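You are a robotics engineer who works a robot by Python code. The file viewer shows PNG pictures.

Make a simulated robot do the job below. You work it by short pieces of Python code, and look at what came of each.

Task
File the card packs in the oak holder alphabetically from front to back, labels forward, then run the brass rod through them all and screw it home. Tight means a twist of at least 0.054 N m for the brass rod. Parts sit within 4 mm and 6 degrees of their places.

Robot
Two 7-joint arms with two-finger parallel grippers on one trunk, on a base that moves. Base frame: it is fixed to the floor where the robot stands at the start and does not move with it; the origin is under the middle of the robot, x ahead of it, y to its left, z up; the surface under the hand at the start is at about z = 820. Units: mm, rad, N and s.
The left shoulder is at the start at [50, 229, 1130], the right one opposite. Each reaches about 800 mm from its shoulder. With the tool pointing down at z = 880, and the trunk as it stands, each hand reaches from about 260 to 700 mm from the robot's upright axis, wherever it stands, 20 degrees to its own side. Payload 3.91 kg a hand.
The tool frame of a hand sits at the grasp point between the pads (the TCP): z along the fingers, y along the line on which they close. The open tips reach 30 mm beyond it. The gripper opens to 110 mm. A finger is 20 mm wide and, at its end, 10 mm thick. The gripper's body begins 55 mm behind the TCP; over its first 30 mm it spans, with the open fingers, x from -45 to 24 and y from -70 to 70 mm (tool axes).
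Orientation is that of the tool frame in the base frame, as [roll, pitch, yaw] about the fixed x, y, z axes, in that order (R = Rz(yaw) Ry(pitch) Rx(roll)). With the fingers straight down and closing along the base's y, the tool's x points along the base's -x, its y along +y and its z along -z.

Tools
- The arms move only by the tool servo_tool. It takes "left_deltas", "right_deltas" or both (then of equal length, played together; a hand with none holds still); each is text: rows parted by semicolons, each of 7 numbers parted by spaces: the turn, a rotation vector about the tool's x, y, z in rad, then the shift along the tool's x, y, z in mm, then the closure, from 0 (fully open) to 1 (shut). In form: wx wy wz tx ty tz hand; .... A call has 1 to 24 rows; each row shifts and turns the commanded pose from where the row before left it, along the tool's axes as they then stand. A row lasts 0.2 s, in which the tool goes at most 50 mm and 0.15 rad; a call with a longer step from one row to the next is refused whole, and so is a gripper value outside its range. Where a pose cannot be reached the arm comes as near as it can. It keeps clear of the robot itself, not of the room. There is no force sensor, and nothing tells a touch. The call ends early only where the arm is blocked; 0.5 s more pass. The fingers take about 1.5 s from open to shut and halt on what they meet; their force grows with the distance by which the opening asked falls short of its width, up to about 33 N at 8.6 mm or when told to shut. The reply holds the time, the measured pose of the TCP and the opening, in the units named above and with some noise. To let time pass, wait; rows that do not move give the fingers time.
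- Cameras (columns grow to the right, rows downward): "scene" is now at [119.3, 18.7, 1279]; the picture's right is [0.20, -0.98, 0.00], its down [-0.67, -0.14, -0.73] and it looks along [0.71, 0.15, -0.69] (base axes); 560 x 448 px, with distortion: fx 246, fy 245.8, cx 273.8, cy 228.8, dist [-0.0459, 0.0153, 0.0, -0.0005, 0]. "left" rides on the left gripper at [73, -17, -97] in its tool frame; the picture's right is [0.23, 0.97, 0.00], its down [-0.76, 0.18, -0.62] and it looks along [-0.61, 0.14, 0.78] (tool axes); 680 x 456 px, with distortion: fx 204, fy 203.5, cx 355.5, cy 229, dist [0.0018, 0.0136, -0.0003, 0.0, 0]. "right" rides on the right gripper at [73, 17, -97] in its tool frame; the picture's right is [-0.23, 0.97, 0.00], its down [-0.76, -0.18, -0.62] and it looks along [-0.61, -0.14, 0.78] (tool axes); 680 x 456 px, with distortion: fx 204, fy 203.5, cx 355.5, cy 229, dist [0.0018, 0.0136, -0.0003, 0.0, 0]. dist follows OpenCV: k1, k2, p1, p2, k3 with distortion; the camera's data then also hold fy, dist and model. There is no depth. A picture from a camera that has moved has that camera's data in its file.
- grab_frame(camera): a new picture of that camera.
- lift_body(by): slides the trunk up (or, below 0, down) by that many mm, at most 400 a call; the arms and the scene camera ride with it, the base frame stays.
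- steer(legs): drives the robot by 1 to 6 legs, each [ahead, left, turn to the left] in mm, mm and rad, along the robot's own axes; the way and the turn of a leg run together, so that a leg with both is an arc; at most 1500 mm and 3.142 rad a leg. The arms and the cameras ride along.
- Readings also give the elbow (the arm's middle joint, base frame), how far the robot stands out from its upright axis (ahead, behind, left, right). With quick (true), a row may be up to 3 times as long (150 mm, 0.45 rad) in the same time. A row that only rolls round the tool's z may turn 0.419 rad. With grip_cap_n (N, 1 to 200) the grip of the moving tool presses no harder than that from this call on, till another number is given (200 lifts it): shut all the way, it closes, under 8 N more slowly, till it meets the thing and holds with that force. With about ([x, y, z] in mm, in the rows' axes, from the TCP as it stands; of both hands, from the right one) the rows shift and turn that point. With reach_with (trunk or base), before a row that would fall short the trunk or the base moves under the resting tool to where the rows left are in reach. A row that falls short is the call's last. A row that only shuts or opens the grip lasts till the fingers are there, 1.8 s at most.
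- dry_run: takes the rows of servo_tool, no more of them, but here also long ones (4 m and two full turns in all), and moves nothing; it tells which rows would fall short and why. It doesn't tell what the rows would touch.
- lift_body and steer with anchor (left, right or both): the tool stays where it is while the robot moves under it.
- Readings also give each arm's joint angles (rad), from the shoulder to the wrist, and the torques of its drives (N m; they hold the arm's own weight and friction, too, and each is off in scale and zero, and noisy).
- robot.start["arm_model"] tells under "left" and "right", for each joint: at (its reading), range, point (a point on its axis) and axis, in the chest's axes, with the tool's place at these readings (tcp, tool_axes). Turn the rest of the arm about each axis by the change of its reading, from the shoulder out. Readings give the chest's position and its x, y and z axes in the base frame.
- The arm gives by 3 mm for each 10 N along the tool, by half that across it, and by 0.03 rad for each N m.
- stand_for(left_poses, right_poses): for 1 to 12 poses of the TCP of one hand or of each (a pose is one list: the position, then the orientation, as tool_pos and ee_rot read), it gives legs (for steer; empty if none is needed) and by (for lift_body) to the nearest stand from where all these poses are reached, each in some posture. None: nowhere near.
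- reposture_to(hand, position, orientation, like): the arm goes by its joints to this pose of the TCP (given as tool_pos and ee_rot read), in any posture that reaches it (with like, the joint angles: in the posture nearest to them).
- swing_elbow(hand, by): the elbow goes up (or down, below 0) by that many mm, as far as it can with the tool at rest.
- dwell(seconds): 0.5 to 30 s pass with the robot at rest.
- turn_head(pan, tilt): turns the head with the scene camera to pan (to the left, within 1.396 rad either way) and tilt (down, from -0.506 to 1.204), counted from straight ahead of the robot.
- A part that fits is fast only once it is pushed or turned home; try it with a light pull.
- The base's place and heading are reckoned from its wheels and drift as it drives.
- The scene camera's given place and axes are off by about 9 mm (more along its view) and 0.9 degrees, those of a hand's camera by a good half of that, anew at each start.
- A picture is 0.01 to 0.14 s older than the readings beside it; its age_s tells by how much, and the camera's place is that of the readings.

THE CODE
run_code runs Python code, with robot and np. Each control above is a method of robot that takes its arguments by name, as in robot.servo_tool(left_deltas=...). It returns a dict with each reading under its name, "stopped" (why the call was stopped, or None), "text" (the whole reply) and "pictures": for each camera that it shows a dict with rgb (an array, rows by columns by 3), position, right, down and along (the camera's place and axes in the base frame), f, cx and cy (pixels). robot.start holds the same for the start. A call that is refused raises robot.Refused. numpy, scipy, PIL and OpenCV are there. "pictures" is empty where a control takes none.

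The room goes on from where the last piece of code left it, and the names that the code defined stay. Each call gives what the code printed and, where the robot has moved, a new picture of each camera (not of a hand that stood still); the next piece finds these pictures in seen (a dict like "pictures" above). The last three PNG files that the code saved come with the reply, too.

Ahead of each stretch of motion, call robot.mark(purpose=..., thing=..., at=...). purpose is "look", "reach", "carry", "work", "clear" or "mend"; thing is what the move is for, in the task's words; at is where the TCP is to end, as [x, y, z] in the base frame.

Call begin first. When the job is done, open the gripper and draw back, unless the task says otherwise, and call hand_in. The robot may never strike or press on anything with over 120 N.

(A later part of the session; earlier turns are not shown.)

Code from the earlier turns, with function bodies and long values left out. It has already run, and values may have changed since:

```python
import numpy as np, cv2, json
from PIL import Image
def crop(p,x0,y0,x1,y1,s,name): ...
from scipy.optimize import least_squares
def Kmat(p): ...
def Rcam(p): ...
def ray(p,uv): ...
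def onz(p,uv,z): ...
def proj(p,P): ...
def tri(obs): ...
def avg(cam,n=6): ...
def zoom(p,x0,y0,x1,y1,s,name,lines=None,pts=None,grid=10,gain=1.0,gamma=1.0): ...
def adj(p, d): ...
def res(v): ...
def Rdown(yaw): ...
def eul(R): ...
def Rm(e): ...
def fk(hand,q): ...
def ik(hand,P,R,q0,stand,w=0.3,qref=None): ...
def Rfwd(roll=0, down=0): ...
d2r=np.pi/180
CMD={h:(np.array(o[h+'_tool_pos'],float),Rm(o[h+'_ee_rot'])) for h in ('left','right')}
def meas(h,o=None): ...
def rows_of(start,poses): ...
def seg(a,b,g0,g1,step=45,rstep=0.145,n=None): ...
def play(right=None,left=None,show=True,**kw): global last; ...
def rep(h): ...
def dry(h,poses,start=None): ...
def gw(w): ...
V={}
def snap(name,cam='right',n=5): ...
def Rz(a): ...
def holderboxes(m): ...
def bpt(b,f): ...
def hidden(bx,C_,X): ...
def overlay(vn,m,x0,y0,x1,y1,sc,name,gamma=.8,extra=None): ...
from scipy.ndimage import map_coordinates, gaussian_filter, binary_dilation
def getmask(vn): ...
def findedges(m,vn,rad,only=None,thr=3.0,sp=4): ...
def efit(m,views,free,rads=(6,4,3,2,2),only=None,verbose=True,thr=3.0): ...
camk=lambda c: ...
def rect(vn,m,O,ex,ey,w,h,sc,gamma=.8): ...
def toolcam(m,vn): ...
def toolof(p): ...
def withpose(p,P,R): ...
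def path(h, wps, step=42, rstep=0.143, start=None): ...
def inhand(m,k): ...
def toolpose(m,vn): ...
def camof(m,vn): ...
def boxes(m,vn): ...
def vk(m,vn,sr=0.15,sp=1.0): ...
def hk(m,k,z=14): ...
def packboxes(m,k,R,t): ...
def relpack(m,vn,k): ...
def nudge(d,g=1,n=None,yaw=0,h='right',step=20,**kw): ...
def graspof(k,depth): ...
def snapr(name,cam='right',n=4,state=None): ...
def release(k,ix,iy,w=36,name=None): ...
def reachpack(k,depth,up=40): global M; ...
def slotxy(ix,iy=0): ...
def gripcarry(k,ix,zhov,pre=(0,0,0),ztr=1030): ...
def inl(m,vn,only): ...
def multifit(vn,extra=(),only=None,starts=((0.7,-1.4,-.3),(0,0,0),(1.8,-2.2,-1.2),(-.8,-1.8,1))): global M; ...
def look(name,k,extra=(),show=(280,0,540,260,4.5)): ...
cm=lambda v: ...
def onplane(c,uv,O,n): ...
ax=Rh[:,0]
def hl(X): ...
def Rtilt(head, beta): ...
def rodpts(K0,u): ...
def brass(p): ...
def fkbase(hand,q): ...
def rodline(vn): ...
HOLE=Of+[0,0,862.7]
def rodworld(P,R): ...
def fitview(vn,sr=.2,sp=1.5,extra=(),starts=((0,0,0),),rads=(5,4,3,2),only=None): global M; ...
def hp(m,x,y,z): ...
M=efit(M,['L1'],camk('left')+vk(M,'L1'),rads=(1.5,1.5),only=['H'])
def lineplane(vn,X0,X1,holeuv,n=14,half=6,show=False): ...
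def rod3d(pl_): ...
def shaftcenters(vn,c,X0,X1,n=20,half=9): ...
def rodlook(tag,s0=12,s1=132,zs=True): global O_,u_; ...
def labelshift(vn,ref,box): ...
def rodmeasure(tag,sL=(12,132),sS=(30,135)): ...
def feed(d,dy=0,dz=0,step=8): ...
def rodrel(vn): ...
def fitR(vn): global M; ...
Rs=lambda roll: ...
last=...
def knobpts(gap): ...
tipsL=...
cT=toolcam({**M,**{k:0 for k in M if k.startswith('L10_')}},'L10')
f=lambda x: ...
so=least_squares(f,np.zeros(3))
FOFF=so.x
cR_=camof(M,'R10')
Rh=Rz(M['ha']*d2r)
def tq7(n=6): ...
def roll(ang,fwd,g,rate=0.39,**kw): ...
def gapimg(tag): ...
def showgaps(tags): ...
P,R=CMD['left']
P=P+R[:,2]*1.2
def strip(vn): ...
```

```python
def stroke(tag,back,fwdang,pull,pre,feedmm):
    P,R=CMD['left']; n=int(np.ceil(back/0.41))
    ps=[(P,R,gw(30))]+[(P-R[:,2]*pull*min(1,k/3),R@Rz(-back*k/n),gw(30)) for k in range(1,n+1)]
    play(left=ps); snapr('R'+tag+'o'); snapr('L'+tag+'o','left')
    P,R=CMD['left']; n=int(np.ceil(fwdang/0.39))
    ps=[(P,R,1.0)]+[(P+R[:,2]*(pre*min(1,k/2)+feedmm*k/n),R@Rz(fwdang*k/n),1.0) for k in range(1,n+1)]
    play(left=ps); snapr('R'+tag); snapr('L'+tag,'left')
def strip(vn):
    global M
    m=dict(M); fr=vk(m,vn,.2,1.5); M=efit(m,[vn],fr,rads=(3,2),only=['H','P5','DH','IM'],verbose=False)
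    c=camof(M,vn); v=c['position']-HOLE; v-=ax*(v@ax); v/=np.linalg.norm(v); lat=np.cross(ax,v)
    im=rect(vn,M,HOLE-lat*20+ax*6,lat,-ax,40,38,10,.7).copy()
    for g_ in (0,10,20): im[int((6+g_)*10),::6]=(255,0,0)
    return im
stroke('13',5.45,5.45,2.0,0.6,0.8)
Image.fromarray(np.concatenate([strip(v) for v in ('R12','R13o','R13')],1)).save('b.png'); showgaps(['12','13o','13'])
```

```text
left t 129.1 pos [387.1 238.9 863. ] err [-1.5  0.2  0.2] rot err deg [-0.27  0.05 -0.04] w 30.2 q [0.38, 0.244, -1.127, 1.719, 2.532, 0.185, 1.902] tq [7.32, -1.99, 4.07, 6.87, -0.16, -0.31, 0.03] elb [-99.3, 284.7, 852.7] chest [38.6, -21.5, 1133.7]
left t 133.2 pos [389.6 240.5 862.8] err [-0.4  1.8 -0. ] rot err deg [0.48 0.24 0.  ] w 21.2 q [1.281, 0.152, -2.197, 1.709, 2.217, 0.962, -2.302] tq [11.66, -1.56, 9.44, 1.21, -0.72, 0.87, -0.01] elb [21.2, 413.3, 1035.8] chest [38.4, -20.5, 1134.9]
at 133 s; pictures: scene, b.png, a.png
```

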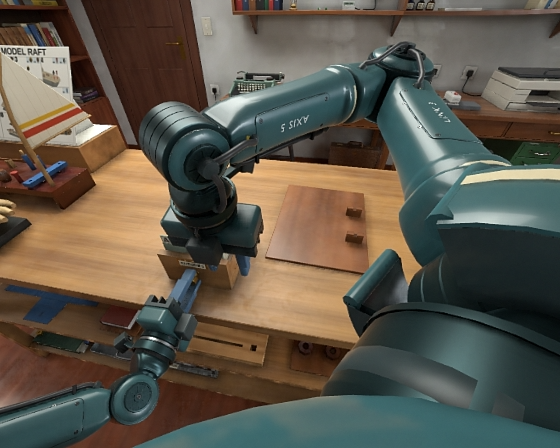

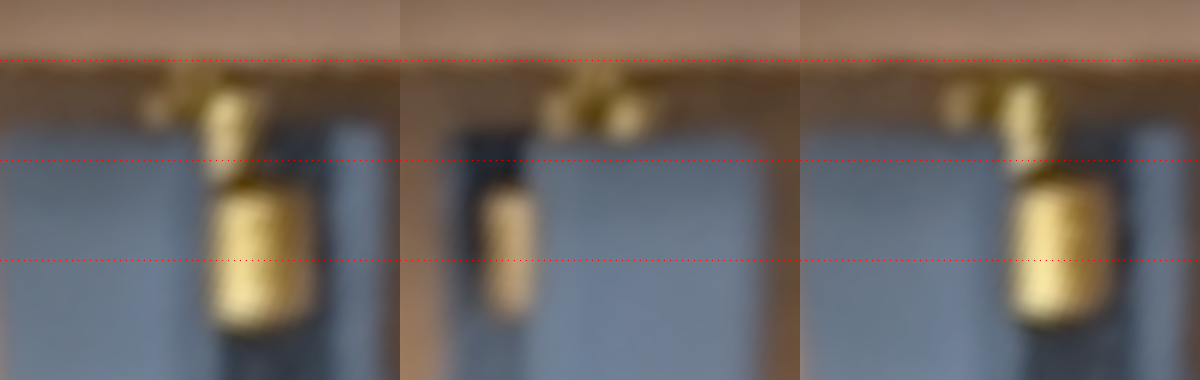

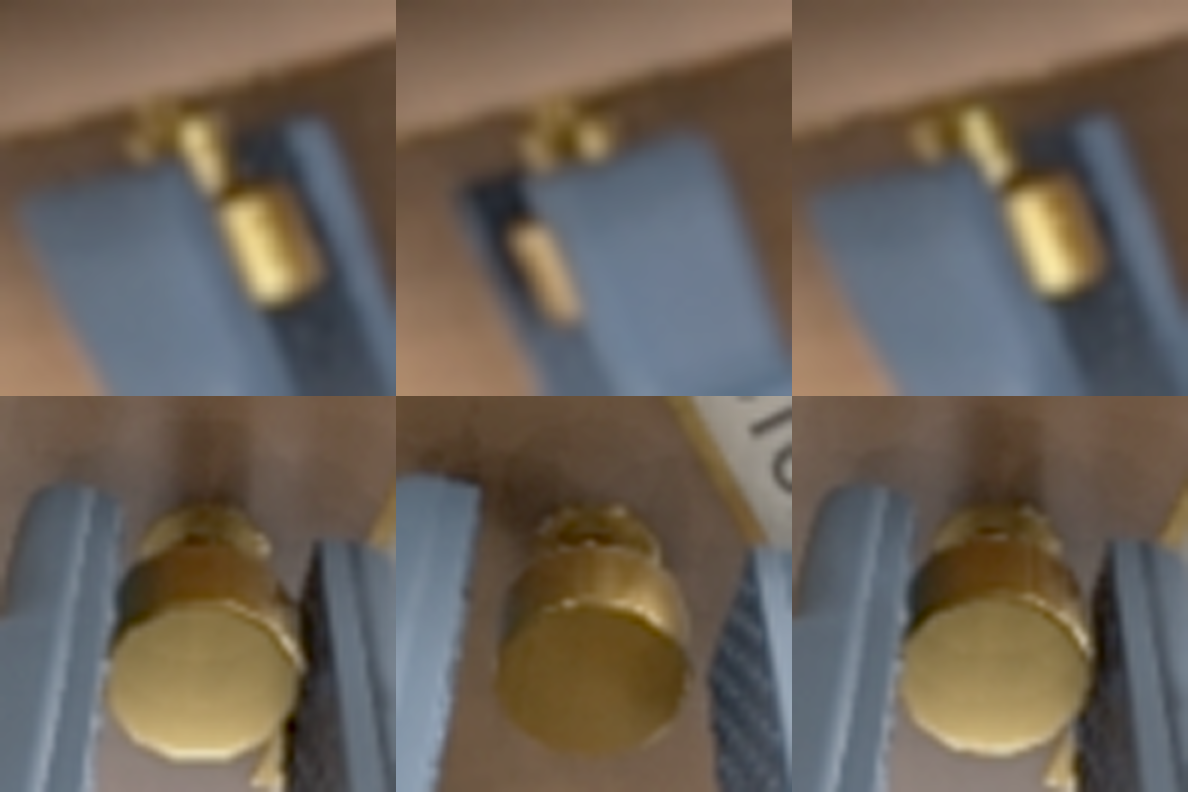

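```python
def knobpos(vn):
    im=strip(vn).astype(float); c=camof(M,vn); v=c['position']-HOLE; v-=ax*(v@ax); v/=np.linalg.norm(v); lat=np.cross(ax,v)
    im=rect(vn,M,HOLE-lat*20+ax*6,lat,-ax,40,38,10,1.).astype(float)
    pr=im[:,225:265,0].mean(1); g=np.gradient(gaussian_filter(pr,2)); y=np.arange(len(pr))/10-6
    def cen(lo,hi,sg):
        k=(y>lo)&(y<hi); w=np.clip(sg*g[k],0,None); w=np.clip(w-.4*w.max(),0,None); return (y[k]*w).sum()/w.sum()
    return round(cen(9.5,15,1),2),round(cen(22,30,-1),2)
print([knobpos(v) for v in ('R12','R13')])
P,R=CMD['left']
dry('left',[(P,R@Rz(-6.283*k/6),1) for k in range(1,7)]+[(P,R@Rz(-6.283*k/6),1) for k in range(5,-1,-1)])
```

```text
[(np.float64(13.83), np.float64(25.97)), (np.float64(13.16), np.float64(25.24))]
every row is in reach
at 133 s; pictures: scene
```

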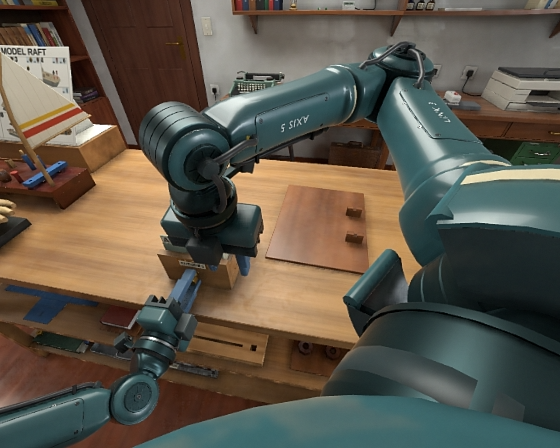

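```python
stroke('14',6.283,6.283,0.8,0.4,0.8)
print([knobpos(v) for v in ('R12','R13','R14')])
Image.fromarray(np.concatenate([strip(v) for v in ('R13','R14o','R14')],1)).save('b.png'); showgaps(['13','14o','14'])
```

```text
left t 137.2 pos [389.4 238.9 863.6] err [0.2 0.2 0.8] rot err deg [-0.27  0.13 -0.16] w 30.3 q [0.349, 0.222, -1.086, 1.71, 2.7, 0.161, 2.534] tq [7.5, -2.38, 3.38, 7.17, -0.05, -0.45, 0.13] elb [-99.1, 274.0, 849.4] chest [38.4, -20.7, 1134.3]
left t 142.1 pos [390.8 239.1 863.2] err [0.4 0.4 0.4] rot err deg [ 0.42  0.18 -0.05] w 20.8 q [1.288, 0.145, -2.206, 1.71, 2.22, 0.97, -2.293] tq [11.25, -1.44, 8.67, 2.13, -0.95, 1.14, 0.02] elb [21.0, 408.1, 1037.6] chest [38.9, -20.7, 1134.8]
[(np.float64(13.82), np.float64(25.96)), (np.float64(13.17), np.float64(25.25)), (np.float64(12.43), np.float64(24.52))]
at 142 s; pictures: scene, b.png, a.png
```

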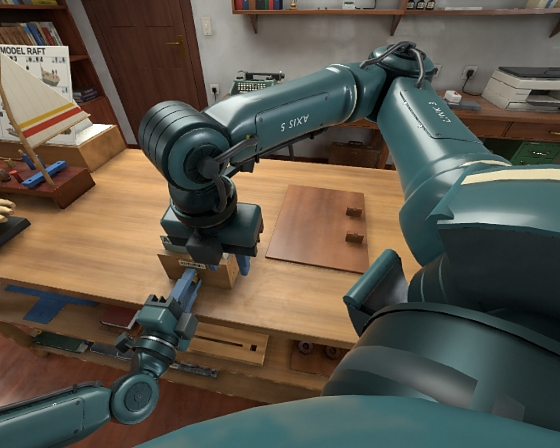

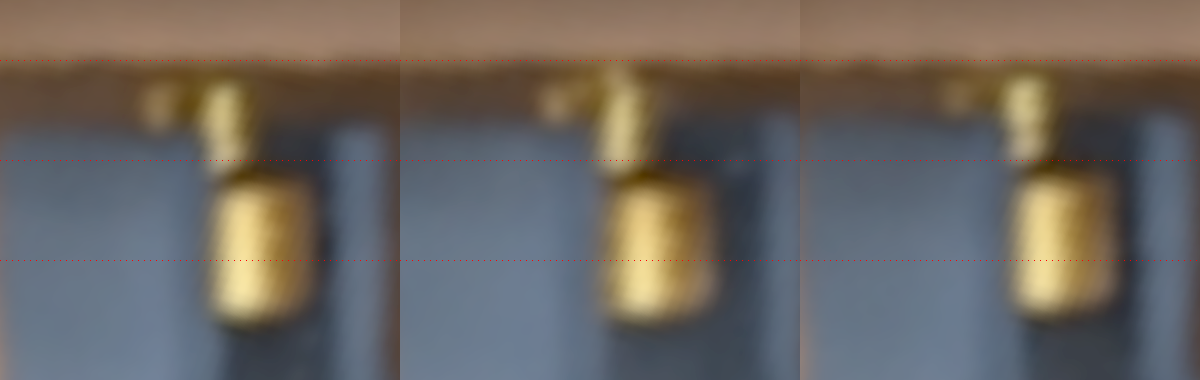

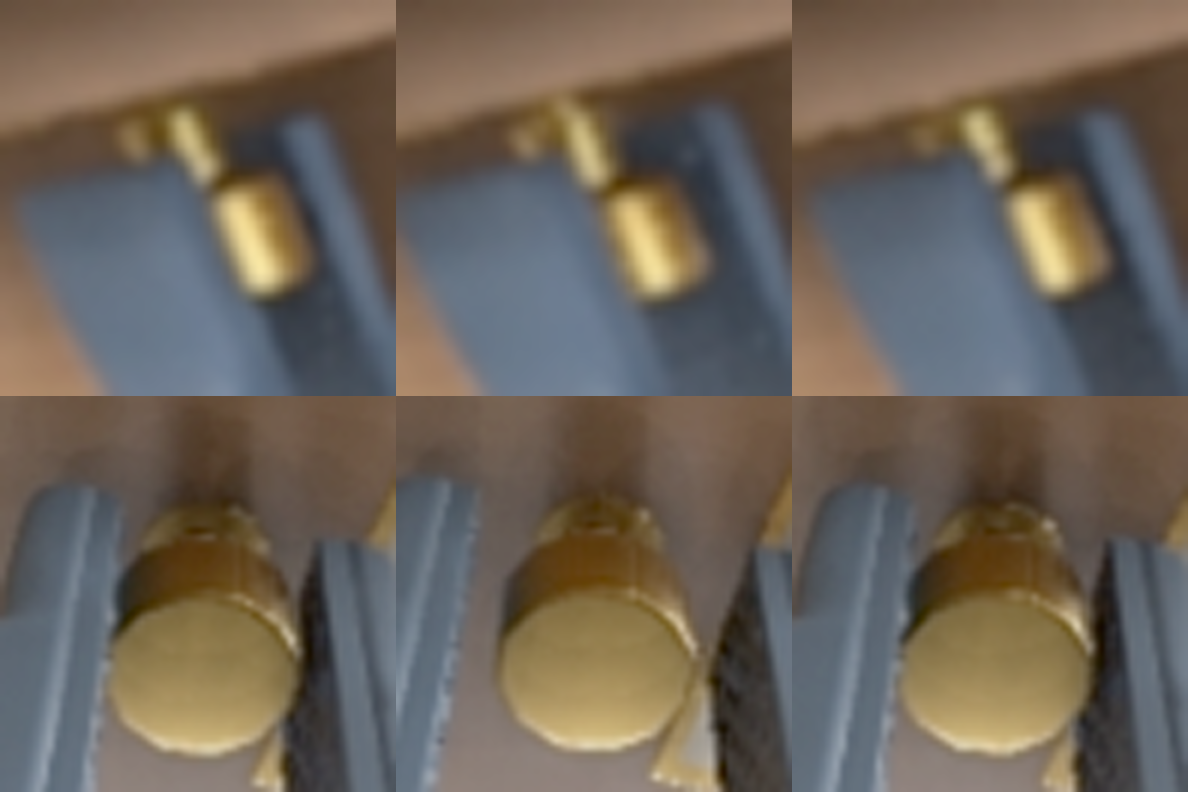

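```python
stroke('15',6.283,3.1416,1.0,0.3,0.3)
print([knobpos(v) for v in ('R13','R14','R15')])
Image.fromarray(np.concatenate([strip(v) for v in ('R14','R15o','R15')],1)).save('b.png'); showgaps(['14','15o','15'])
```

```text
left t 146.2 pos [389.3 238.8 862.9] err [-0.1  0.1  0.1] rot err deg [-0.22  0.07  0.02] w 30.3 q [0.346, 0.223, -1.084, 1.716, 2.693, 0.166, 2.539] tq [6.98, -2.27, 3.46, 6.99, -0.02, -0.46, 0.01] elb [-99.9, 273.7, 850.3] chest [38.4, -20.7, 1134.3]
left t 149.9 pos [389.5 238.9 862.6] err [-0.5  0.2 -0.2] rot err deg [-0.16  0.07  0.05] w 21.1 q [0.988, 0.293, -1.84, 1.716, 2.112, 0.686, 0.593] tq [11.55, -1.8, 11.19, 5.31, -1.01, 0.94, 0.08] elb [-40.3, 395.8, 965.3] chest [38.7, -20.6, 1133.8]
[(np.float64(13.17), np.float64(25.25)), (np.float64(12.47), np.float64(24.56)), (np.float64(11.97), np.float64(23.91))]
at 150 s; pictures: scene, left, b.png, a.png
```

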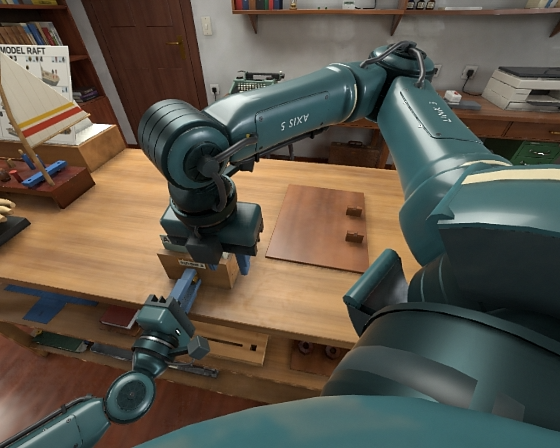

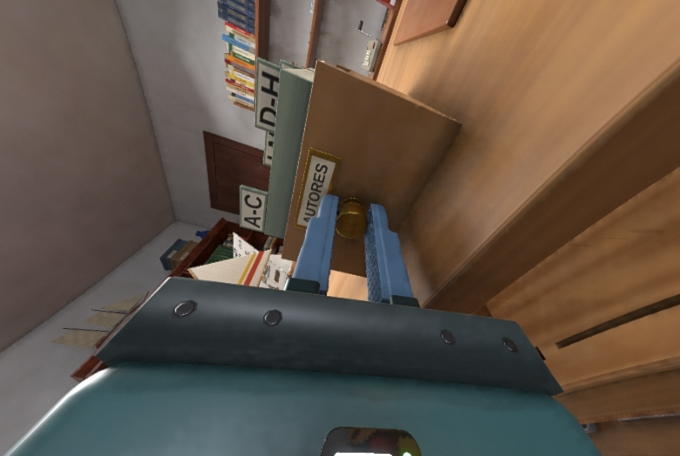

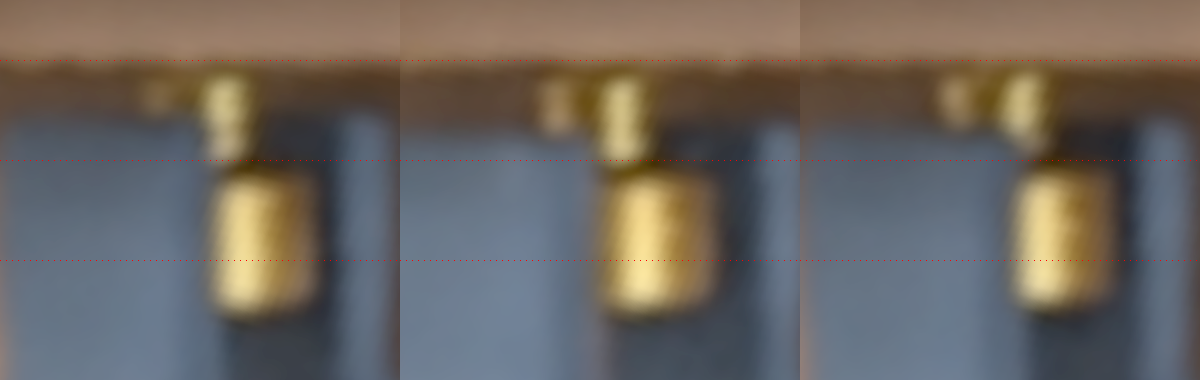

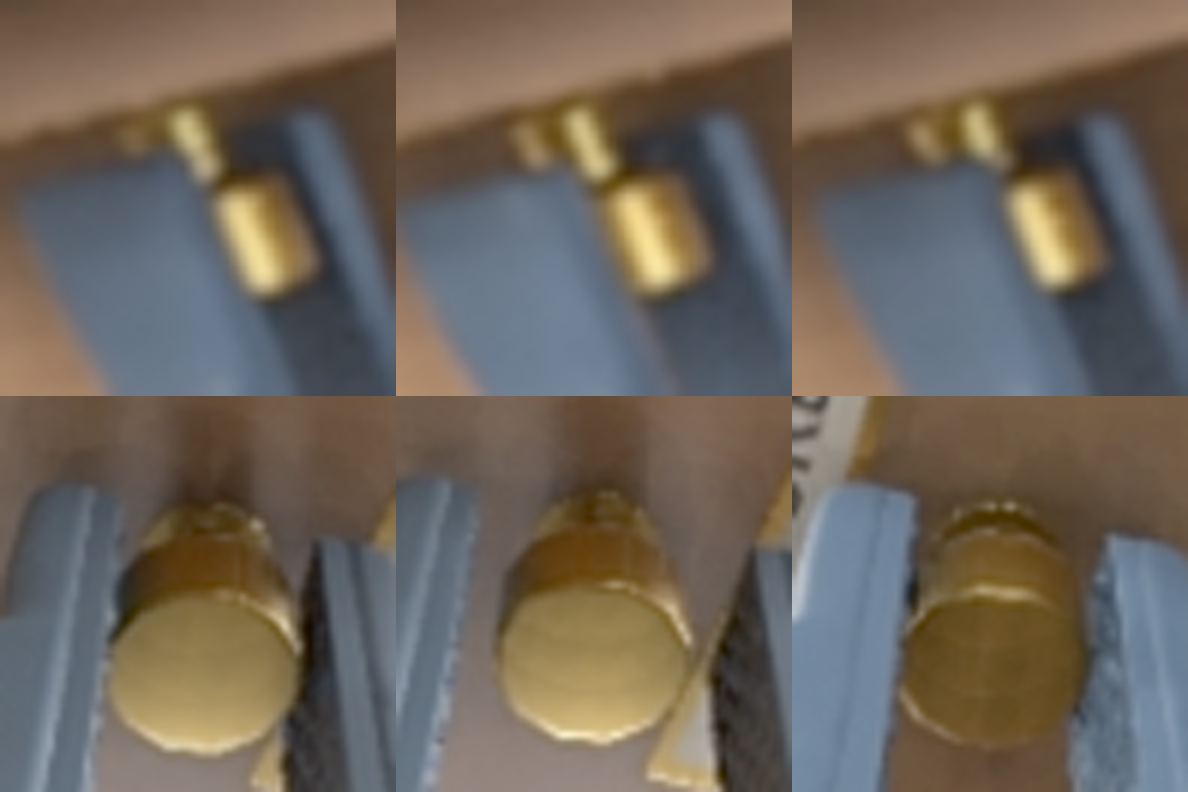

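```python
roll(3.1416,0.3,1.0); snapr('R16'); snapr('L16','left')
print([knobpos(v) for v in ('R13','R14','R15','R16')])
Image.fromarray(np.concatenate([strip(v) for v in ('R14','R15','R16')],1)).save('b.png'); showgaps(['14','15','16'])
```

```text
left t 152.3 pos [389.8 239.4 862.8] err [-0.5  0.7 -0. ] rot err deg [0.01 0.35 0.05] w 21.1 q [1.279, 0.157, -2.189, 1.716, 2.22, 0.955, -2.304] tq [12.65, -1.74, 11.93, 1.44, -1.46, 1.71, 0.03] elb [18.2, 407.6, 1035.3] chest [38.8, -20.5, 1134.2]
[(np.float64(13.17), np.float64(25.25)), (np.float64(12.47), np.float64(24.56)), (np.float64(12.0), np.float64(23.94)), (np.float64(11.41), np.float64(23.47))]
at 152 s; pictures: scene, left, b.png, a.png
```

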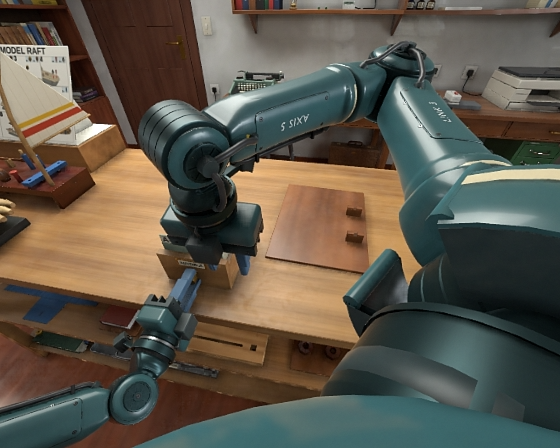

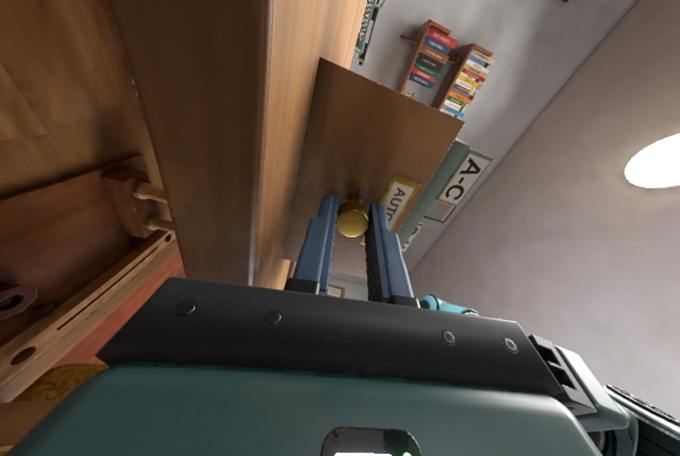

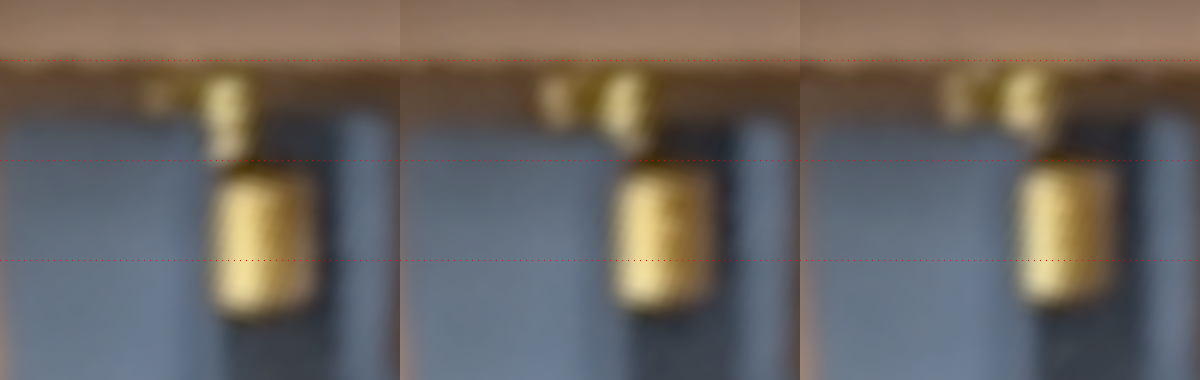

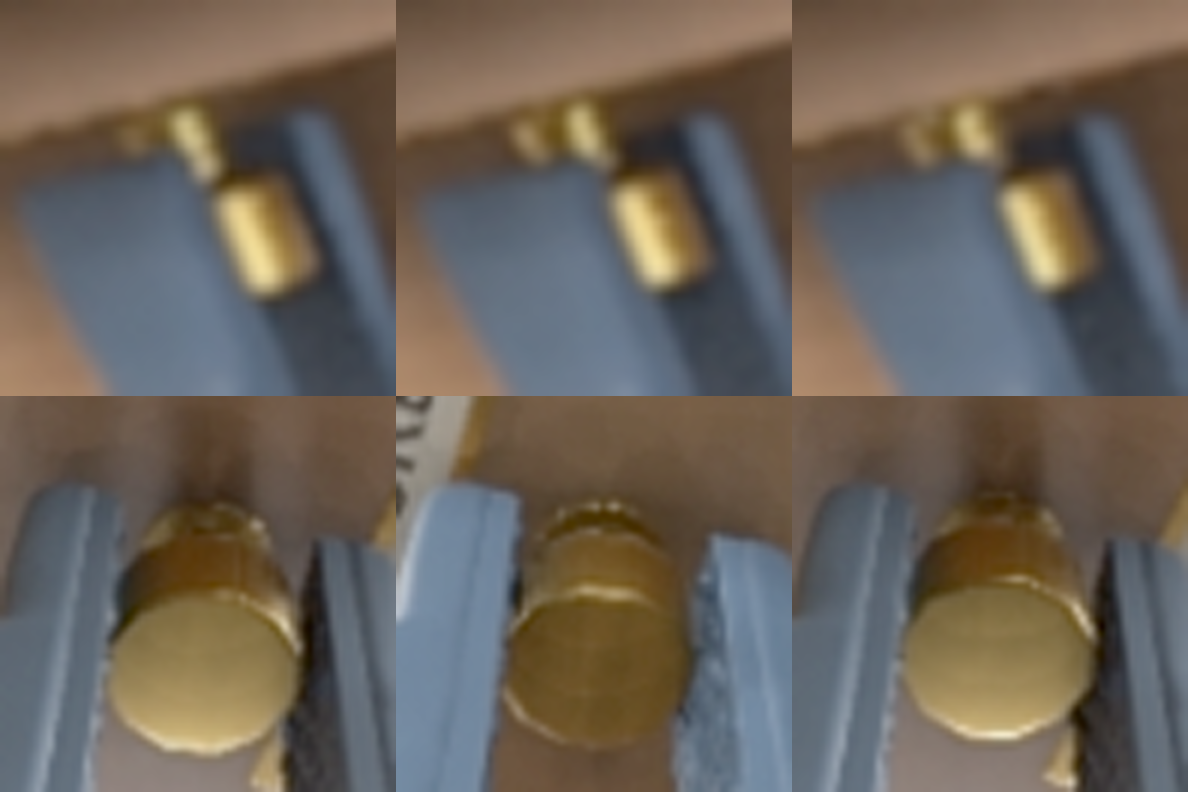

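```python
P,R=CMD['left']; n=16
ps=[(P,R,gw(30))]+[(P+(np.array([0,0,-0.7])-R[:,2]*0.6)*min(1,k/3),R@Rz(-6.283*k/n),gw(30)) for k in range(1,n+1)]
play(left=ps); snapr('R17o'); snapr('L17o','left')
P,R=CMD['left']; n=9
ps=[(P,R,1.0)]+[(P+R[:,2]*(0.3*min(1,k/2)+0.3*k/n),R@Rz(3.1416*k/n),1.0) for k in range(1,n+1)]
play(left=ps); snapr('R17'); snapr('L17','left')
print([tuple(map(float,knobpos(v))) for v in ('R15','R16','R17o','R17')])
Image.fromarray(np.concatenate([strip(v) for v in ('R16','R17o','R17')],1)).save('b.png'); showgaps(['15','17o','17'])
```

```text
left t 157.0 pos [389.1 237.7 861.3] err [-0.6 -1.  -0.8] rot err deg [0.   0.01 0.08] w 30.2 q [0.337, 0.218, -1.077, 1.71, 2.693, 0.157, 2.529] tq [6.41, -3.0, 3.95, 6.6, -0.18, -0.59, -0.02] elb [-100.2, 271.3, 850.7] chest [38.4, -20.7, 1134.7]
left t 160.3 pos [388.9 237.6 861.8] err [-1.4 -1.1 -0.3] rot err deg [-0.11  0.13 -0.12] w 21.3 q [0.997, 0.29, -1.854, 1.714, 2.112, 0.696, 0.607] tq [10.09, -1.65, 8.13, 3.49, -0.55, 0.63, -0.04] elb [-35.6, 391.8, 967.7] chest [38.7, -21.4, 1134.6]
[(12.0, 23.94), (11.43, 23.47), (11.53, 23.48), (11.24, 23.21)]
at 160 s; pictures: scene, left, b.png, a.png
```

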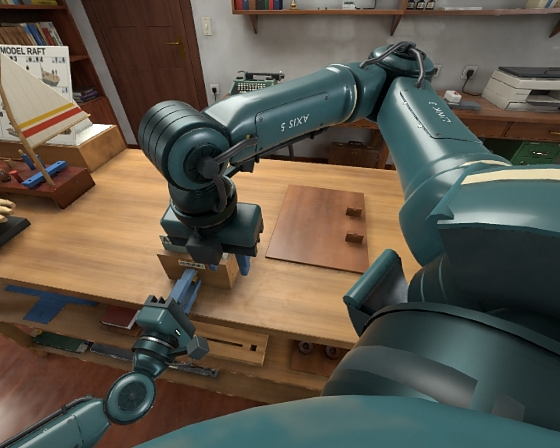

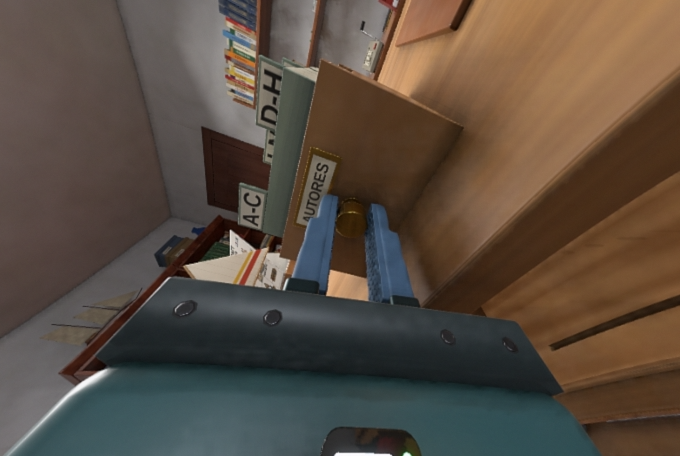

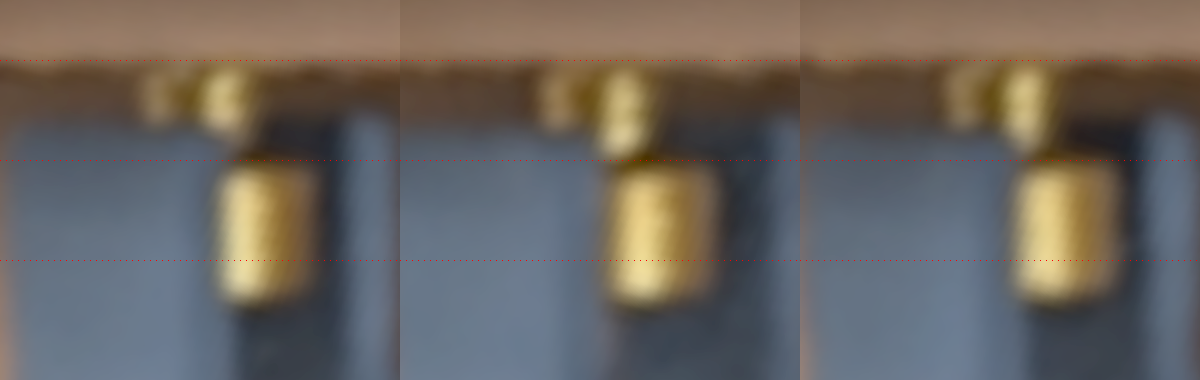

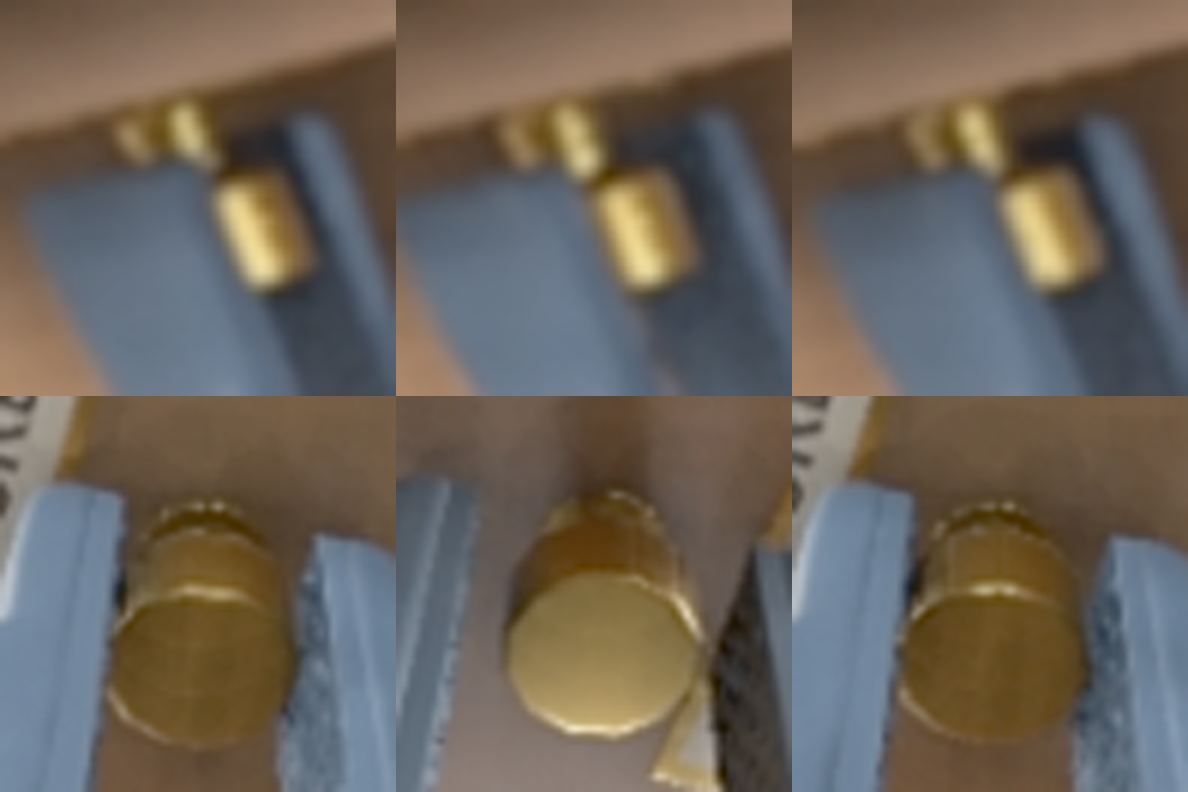

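```python
def tqs(n=6):
    global last
    v=[]
    for i in range(n):
        last=robot.dwell(seconds=0.5); v.append(last['left_joint torques'])
    v=np.array(v); print('tq7',v[:,6],'mean %.3f'%v[:,6].mean(),'all',v.mean(0).round(2),'w',last['left_width']); return v[:,6].mean()
tqs(5)
def snapf(name,n=16):
    ps=[robot.grab_frame(camera='left')['pictures']['left']['rgb'].astype(float) for i in range(n)]; KF[name]=np.mean(ps,0)
KF={}
snapf('17')
def knobface(img,cx=351.3,cy=223.3,sc=12):
    a=img[196:242,328:374].mean(2).astype(np.float32); a=cv2.resize(a,None,fx=sc,fy=sc,interpolation=cv2.INTER_CUBIC)
    h=a-gaussian_filter(a,2.2*sc); return np.clip(128+h*22,0,255).astype(np.uint8)
Image.fromarray(np.concatenate([knobface(V['L15']['rgb'].astype(float)),knobface(KF['17'])],1)).save('a.png')
```

```text
tq7 [0.14 0.18 0.14 0.13 0.14] mean 0.146 all [ 9.9  -1.56  8.65  3.69 -0.6   0.65  0.15] w 21.1
at 163 s; pictures: scene, a.png
```

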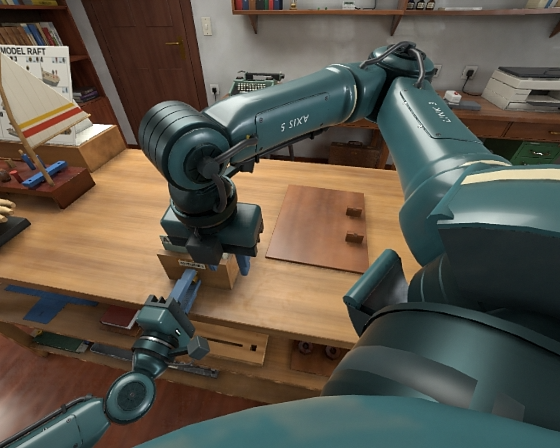

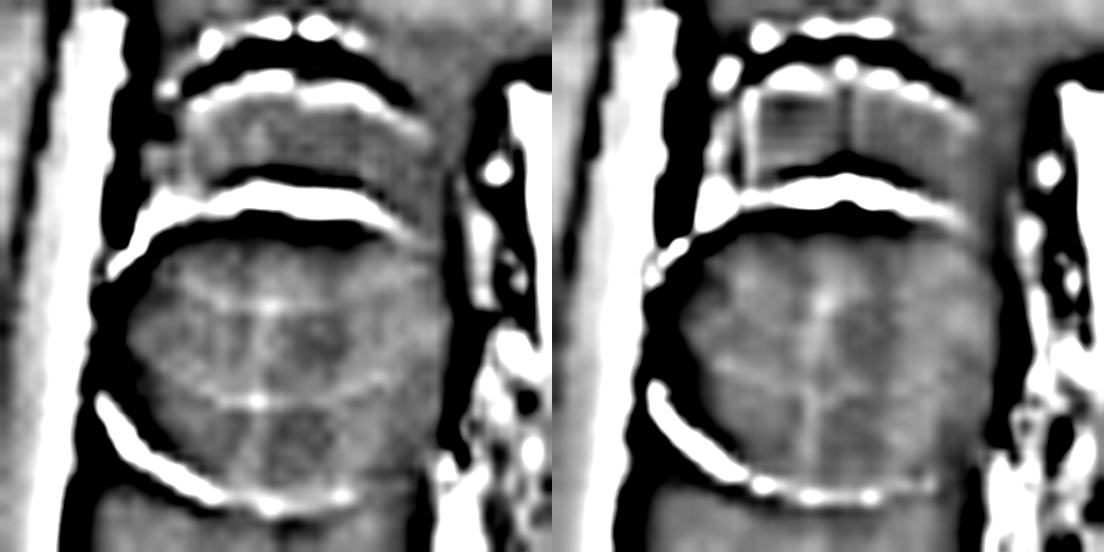

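```python
def kf2(img,sc=9):
    a=img[196:242,328:374].mean(2).astype(np.float32); a=cv2.resize(a,None,fx=sc,fy=sc,interpolation=cv2.INTER_CUBIC)
    h=a-gaussian_filter(a,1.8*sc); return np.clip(128+h*10,0,255).astype(np.uint8)
T=['L13','L14','L15','L16','L17o','L17']
ims=[kf2(V[t]['rgb'].astype(float)) for t in T]
Image.fromarray(np.concatenate([np.concatenate(ims[:3],1),np.concatenate(ims[3:],1)],0)).save('a.png')
```

```text
at 163 s; pictures: a.png
```

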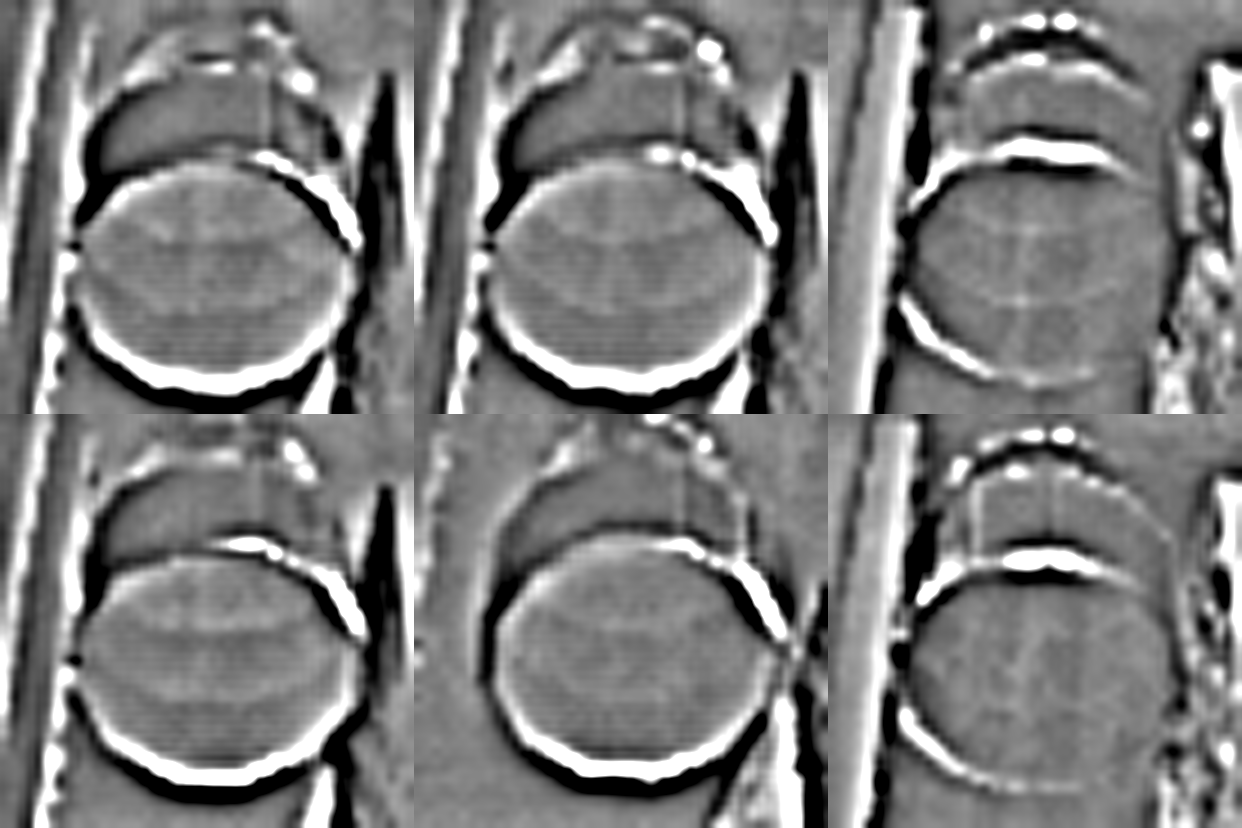

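```python
roll(0.92,0.1,1.0,rate=0.19); snapr('R18'); snapr('L18','left',10)
tqs(3)
print([tuple(map(float,knobpos(v))) for v in ('R16','R17','R18')])
ims=[kf2(V[t]['rgb'].astype(float)) for t in ('L15','L17','L18')]
Image.fromarray(np.concatenate(ims,1)).save('a.png')
Image.fromarray(np.concatenate([strip(v) for v in ('R16','R17','R18')],1)).save('b.png')
```

```text
left t 164.7 pos [388.6 237.6 861.7] err [-1.8 -1.1 -0.4] rot err deg [-0.11  0.01  0.41] w 21.2 q [1.175, 0.22, -2.065, 1.719, 2.175, 0.866, -0.175] tq [10.61, -2.88, 9.51, 3.87, -0.96, 0.65, 0.0] elb [-7.6, 407.7, 1006.1] chest [39.2, -21.5, 1133.2]
tq7 [0.08 0.07 0.05] mean 0.067 all [10.55 -2.6   9.36  4.03 -1.16  0.54  0.07] w 21.2
[(11.43, 23.47), (11.35, 23.28), (12.08, 26.81)]
at 166 s; pictures: scene, left, a.png, b.png
```

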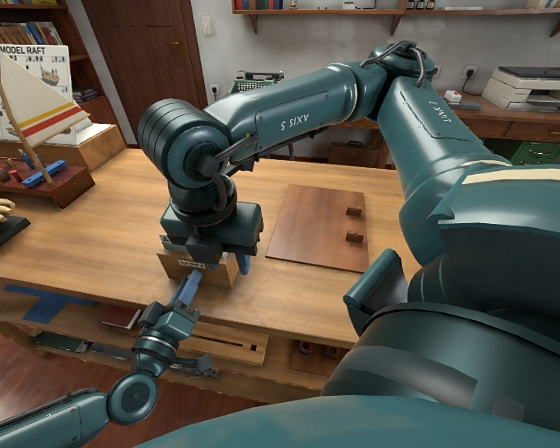

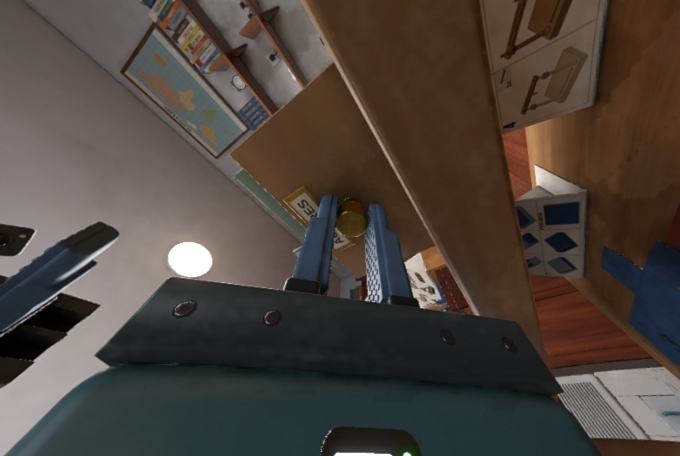

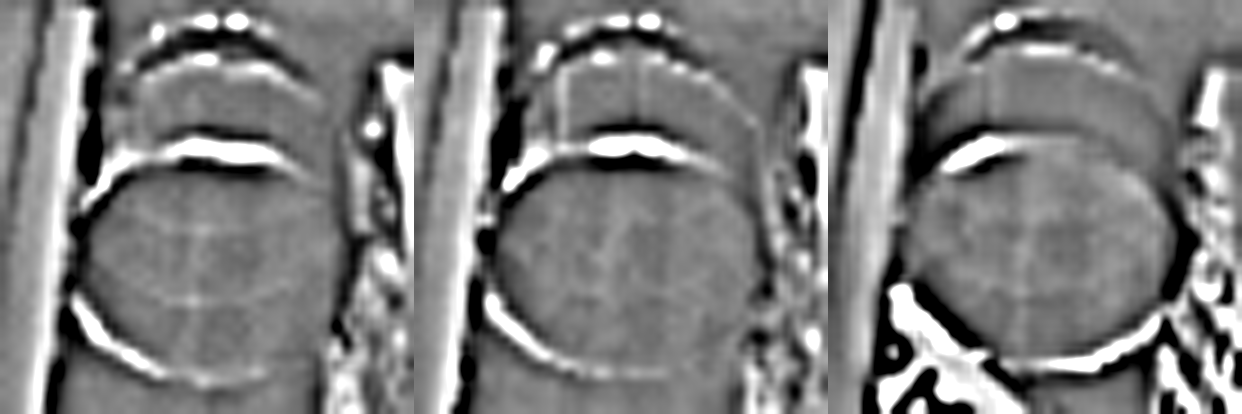

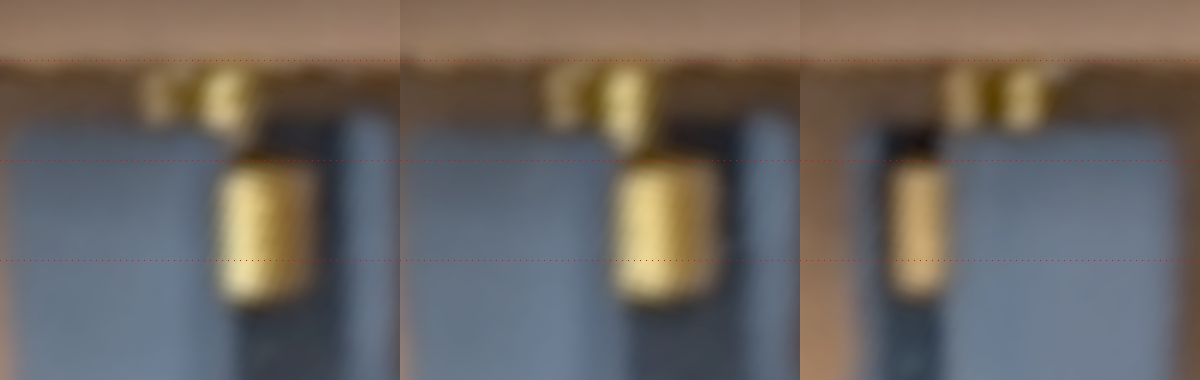

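```python
P,R=CMD['left']
play(left=[(P-R[:,2]*d_,R,1.0) for d_ in (1.3,2.6,3.8)]); snapr('R19'); snapr('L19','left')
def knobpos2(vn,x0,x1):
    strip(vn); c=camof(M,vn); v=c['position']-HOLE; v-=ax*(v@ax); v/=np.linalg.norm(v); lat=np.cross(ax,v)
    im=rect(vn,M,HOLE-lat*20+ax*6,lat,-ax,40,38,10,1.).astype(float)
    pr=im[:,x0:x1,0].mean(1); g=np.gradient(gaussian_filter(pr,2)); y=np.arange(len(pr))/10-6
    def cen(lo,hi,sg):
        k=(y>lo)&(y<hi); w=np.clip(sg*g[k],0,None); w=np.clip(w-.4*w.max(),0,None); return (y[k]*w).sum()/w.sum()
    return round(float(cen(8.5,16,1)),2),round(float(cen(21,30,-1)),2)
print([knobpos2(v,105,135) for v in ('R9','R18','R19')])
Image.fromarray(np.concatenate([strip(v) for v in ('R11','R18','R19')],1)).save('b.png')
```

```text
left t 167.0 pos [388.4 238.5 863.8] err [ 1.8 -0.2  1.7] rot err deg [-0.23  0.05  0.17] w 21.2 q [1.175, 0.222, -2.063, 1.724, 2.175, 0.866, -0.178] tq [10.26, -1.42, 9.33, 4.49, -1.14, 0.94, -0.04] elb [-3.2, 409.2, 1006.7] chest [38.8, -21.1, 1133.4]
[(14.43, 25.68), (10.8, 22.9), (10.76, 22.73)]
at 167 s; pictures: scene, b.png
```

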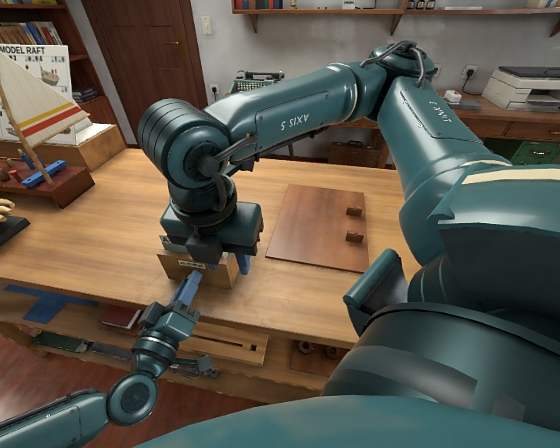

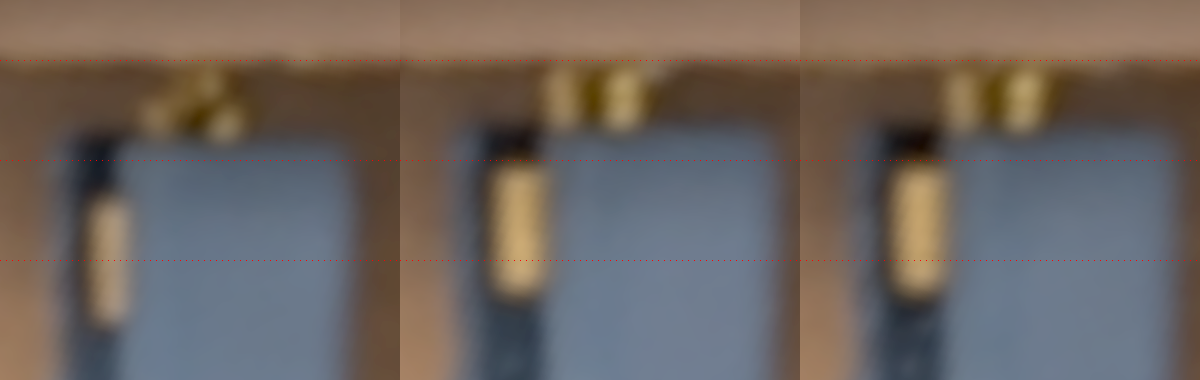

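```python
P,R=CMD['left']; P=P+R[:,2]*1.5
robot.mark(purpose='clear',thing='brass rod',at=list((P-R[:,2]*115).round()))
play(left=[(P,R,gw(35))],show=False)
pl=[(P-R[:,2]*d_,R,gw(w_)) for d_,w_ in ((12,35),(35,35),(62,35),(86,35),(103,60),(112,90),(115,110))]
Pr,Rr=CMD['right']; pr=[(Pr+np.array([60,-110,35])*s_,Rr,gw(40+70*s_)) for s_ in (.08,.24,.44,.64,.82,.95,1)]
dry('right',pr)
play(left=pl,right=pr,grip_cap_n=200)
snapr('Lend','left'); snapr('Rend'); snapr('send','scene',6)
M=efit(M,['send'],vk(M,'send',.15,1.5),rads=(3,2),only=['H'])
overlay('send',M,140,190,270,300,8,'a.png',extra=[HOLE]); zoom(V['send'],140,190,270,300,8,'b.png'); zoom(V['Rend'],0,40,340,270,3.5,'c.png')
```

```text
right hand would fall short: row 5, 6 (row 5: joint 4 at its end (1 is at the shoulder); short by 24.0 mm and 0.0 rad; the last pose is in reach with the trunk moved by -50.0 mm; with reach_with the robot looks for a place from which the rows are in reach)
right t 169.8 pos [ 412.8   65.7 1015.9] err [-19.2  40.7 -11.1] rot err deg [-0.09  0.2  -0.31] w 97.8 q [1.892, 1.223, -1.583, 2.512, -1.401, 1.765, 2.262] tq [6.09, -1.66, 3.96, -1.51, -0.07, 0.19, -0.13] elb [557.7, -175.7, 1174.1] chest [37.5, -20.9, 1133.3]
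left t 169.8 pos [284.1 238.9 861.2] err [11.  -0.6 -0.9] rot err deg [-0.06  0.29  0.42] w 60.2 q [1.166, 0.478, -2.182, 2.021, 2.035, 0.969, -0.222] tq [8.34, -0.47, 6.13, 3.31, -0.68, 0.58, 0.19] elb [-80.8, 434.6, 1012.4] chest [37.5, -20.9, 1133.3]
{'send': (82, 0.31)}
send_0 -0.01(0.12), send_1 -0.01(0.12), send_2 -0.06(0.13), send_3 -0.12(1.16), send_4 0.11(1.05), send_5 0.87(1.35)
at 170 s; pictures: scene, right, left, a.png, b.png, c.png
```

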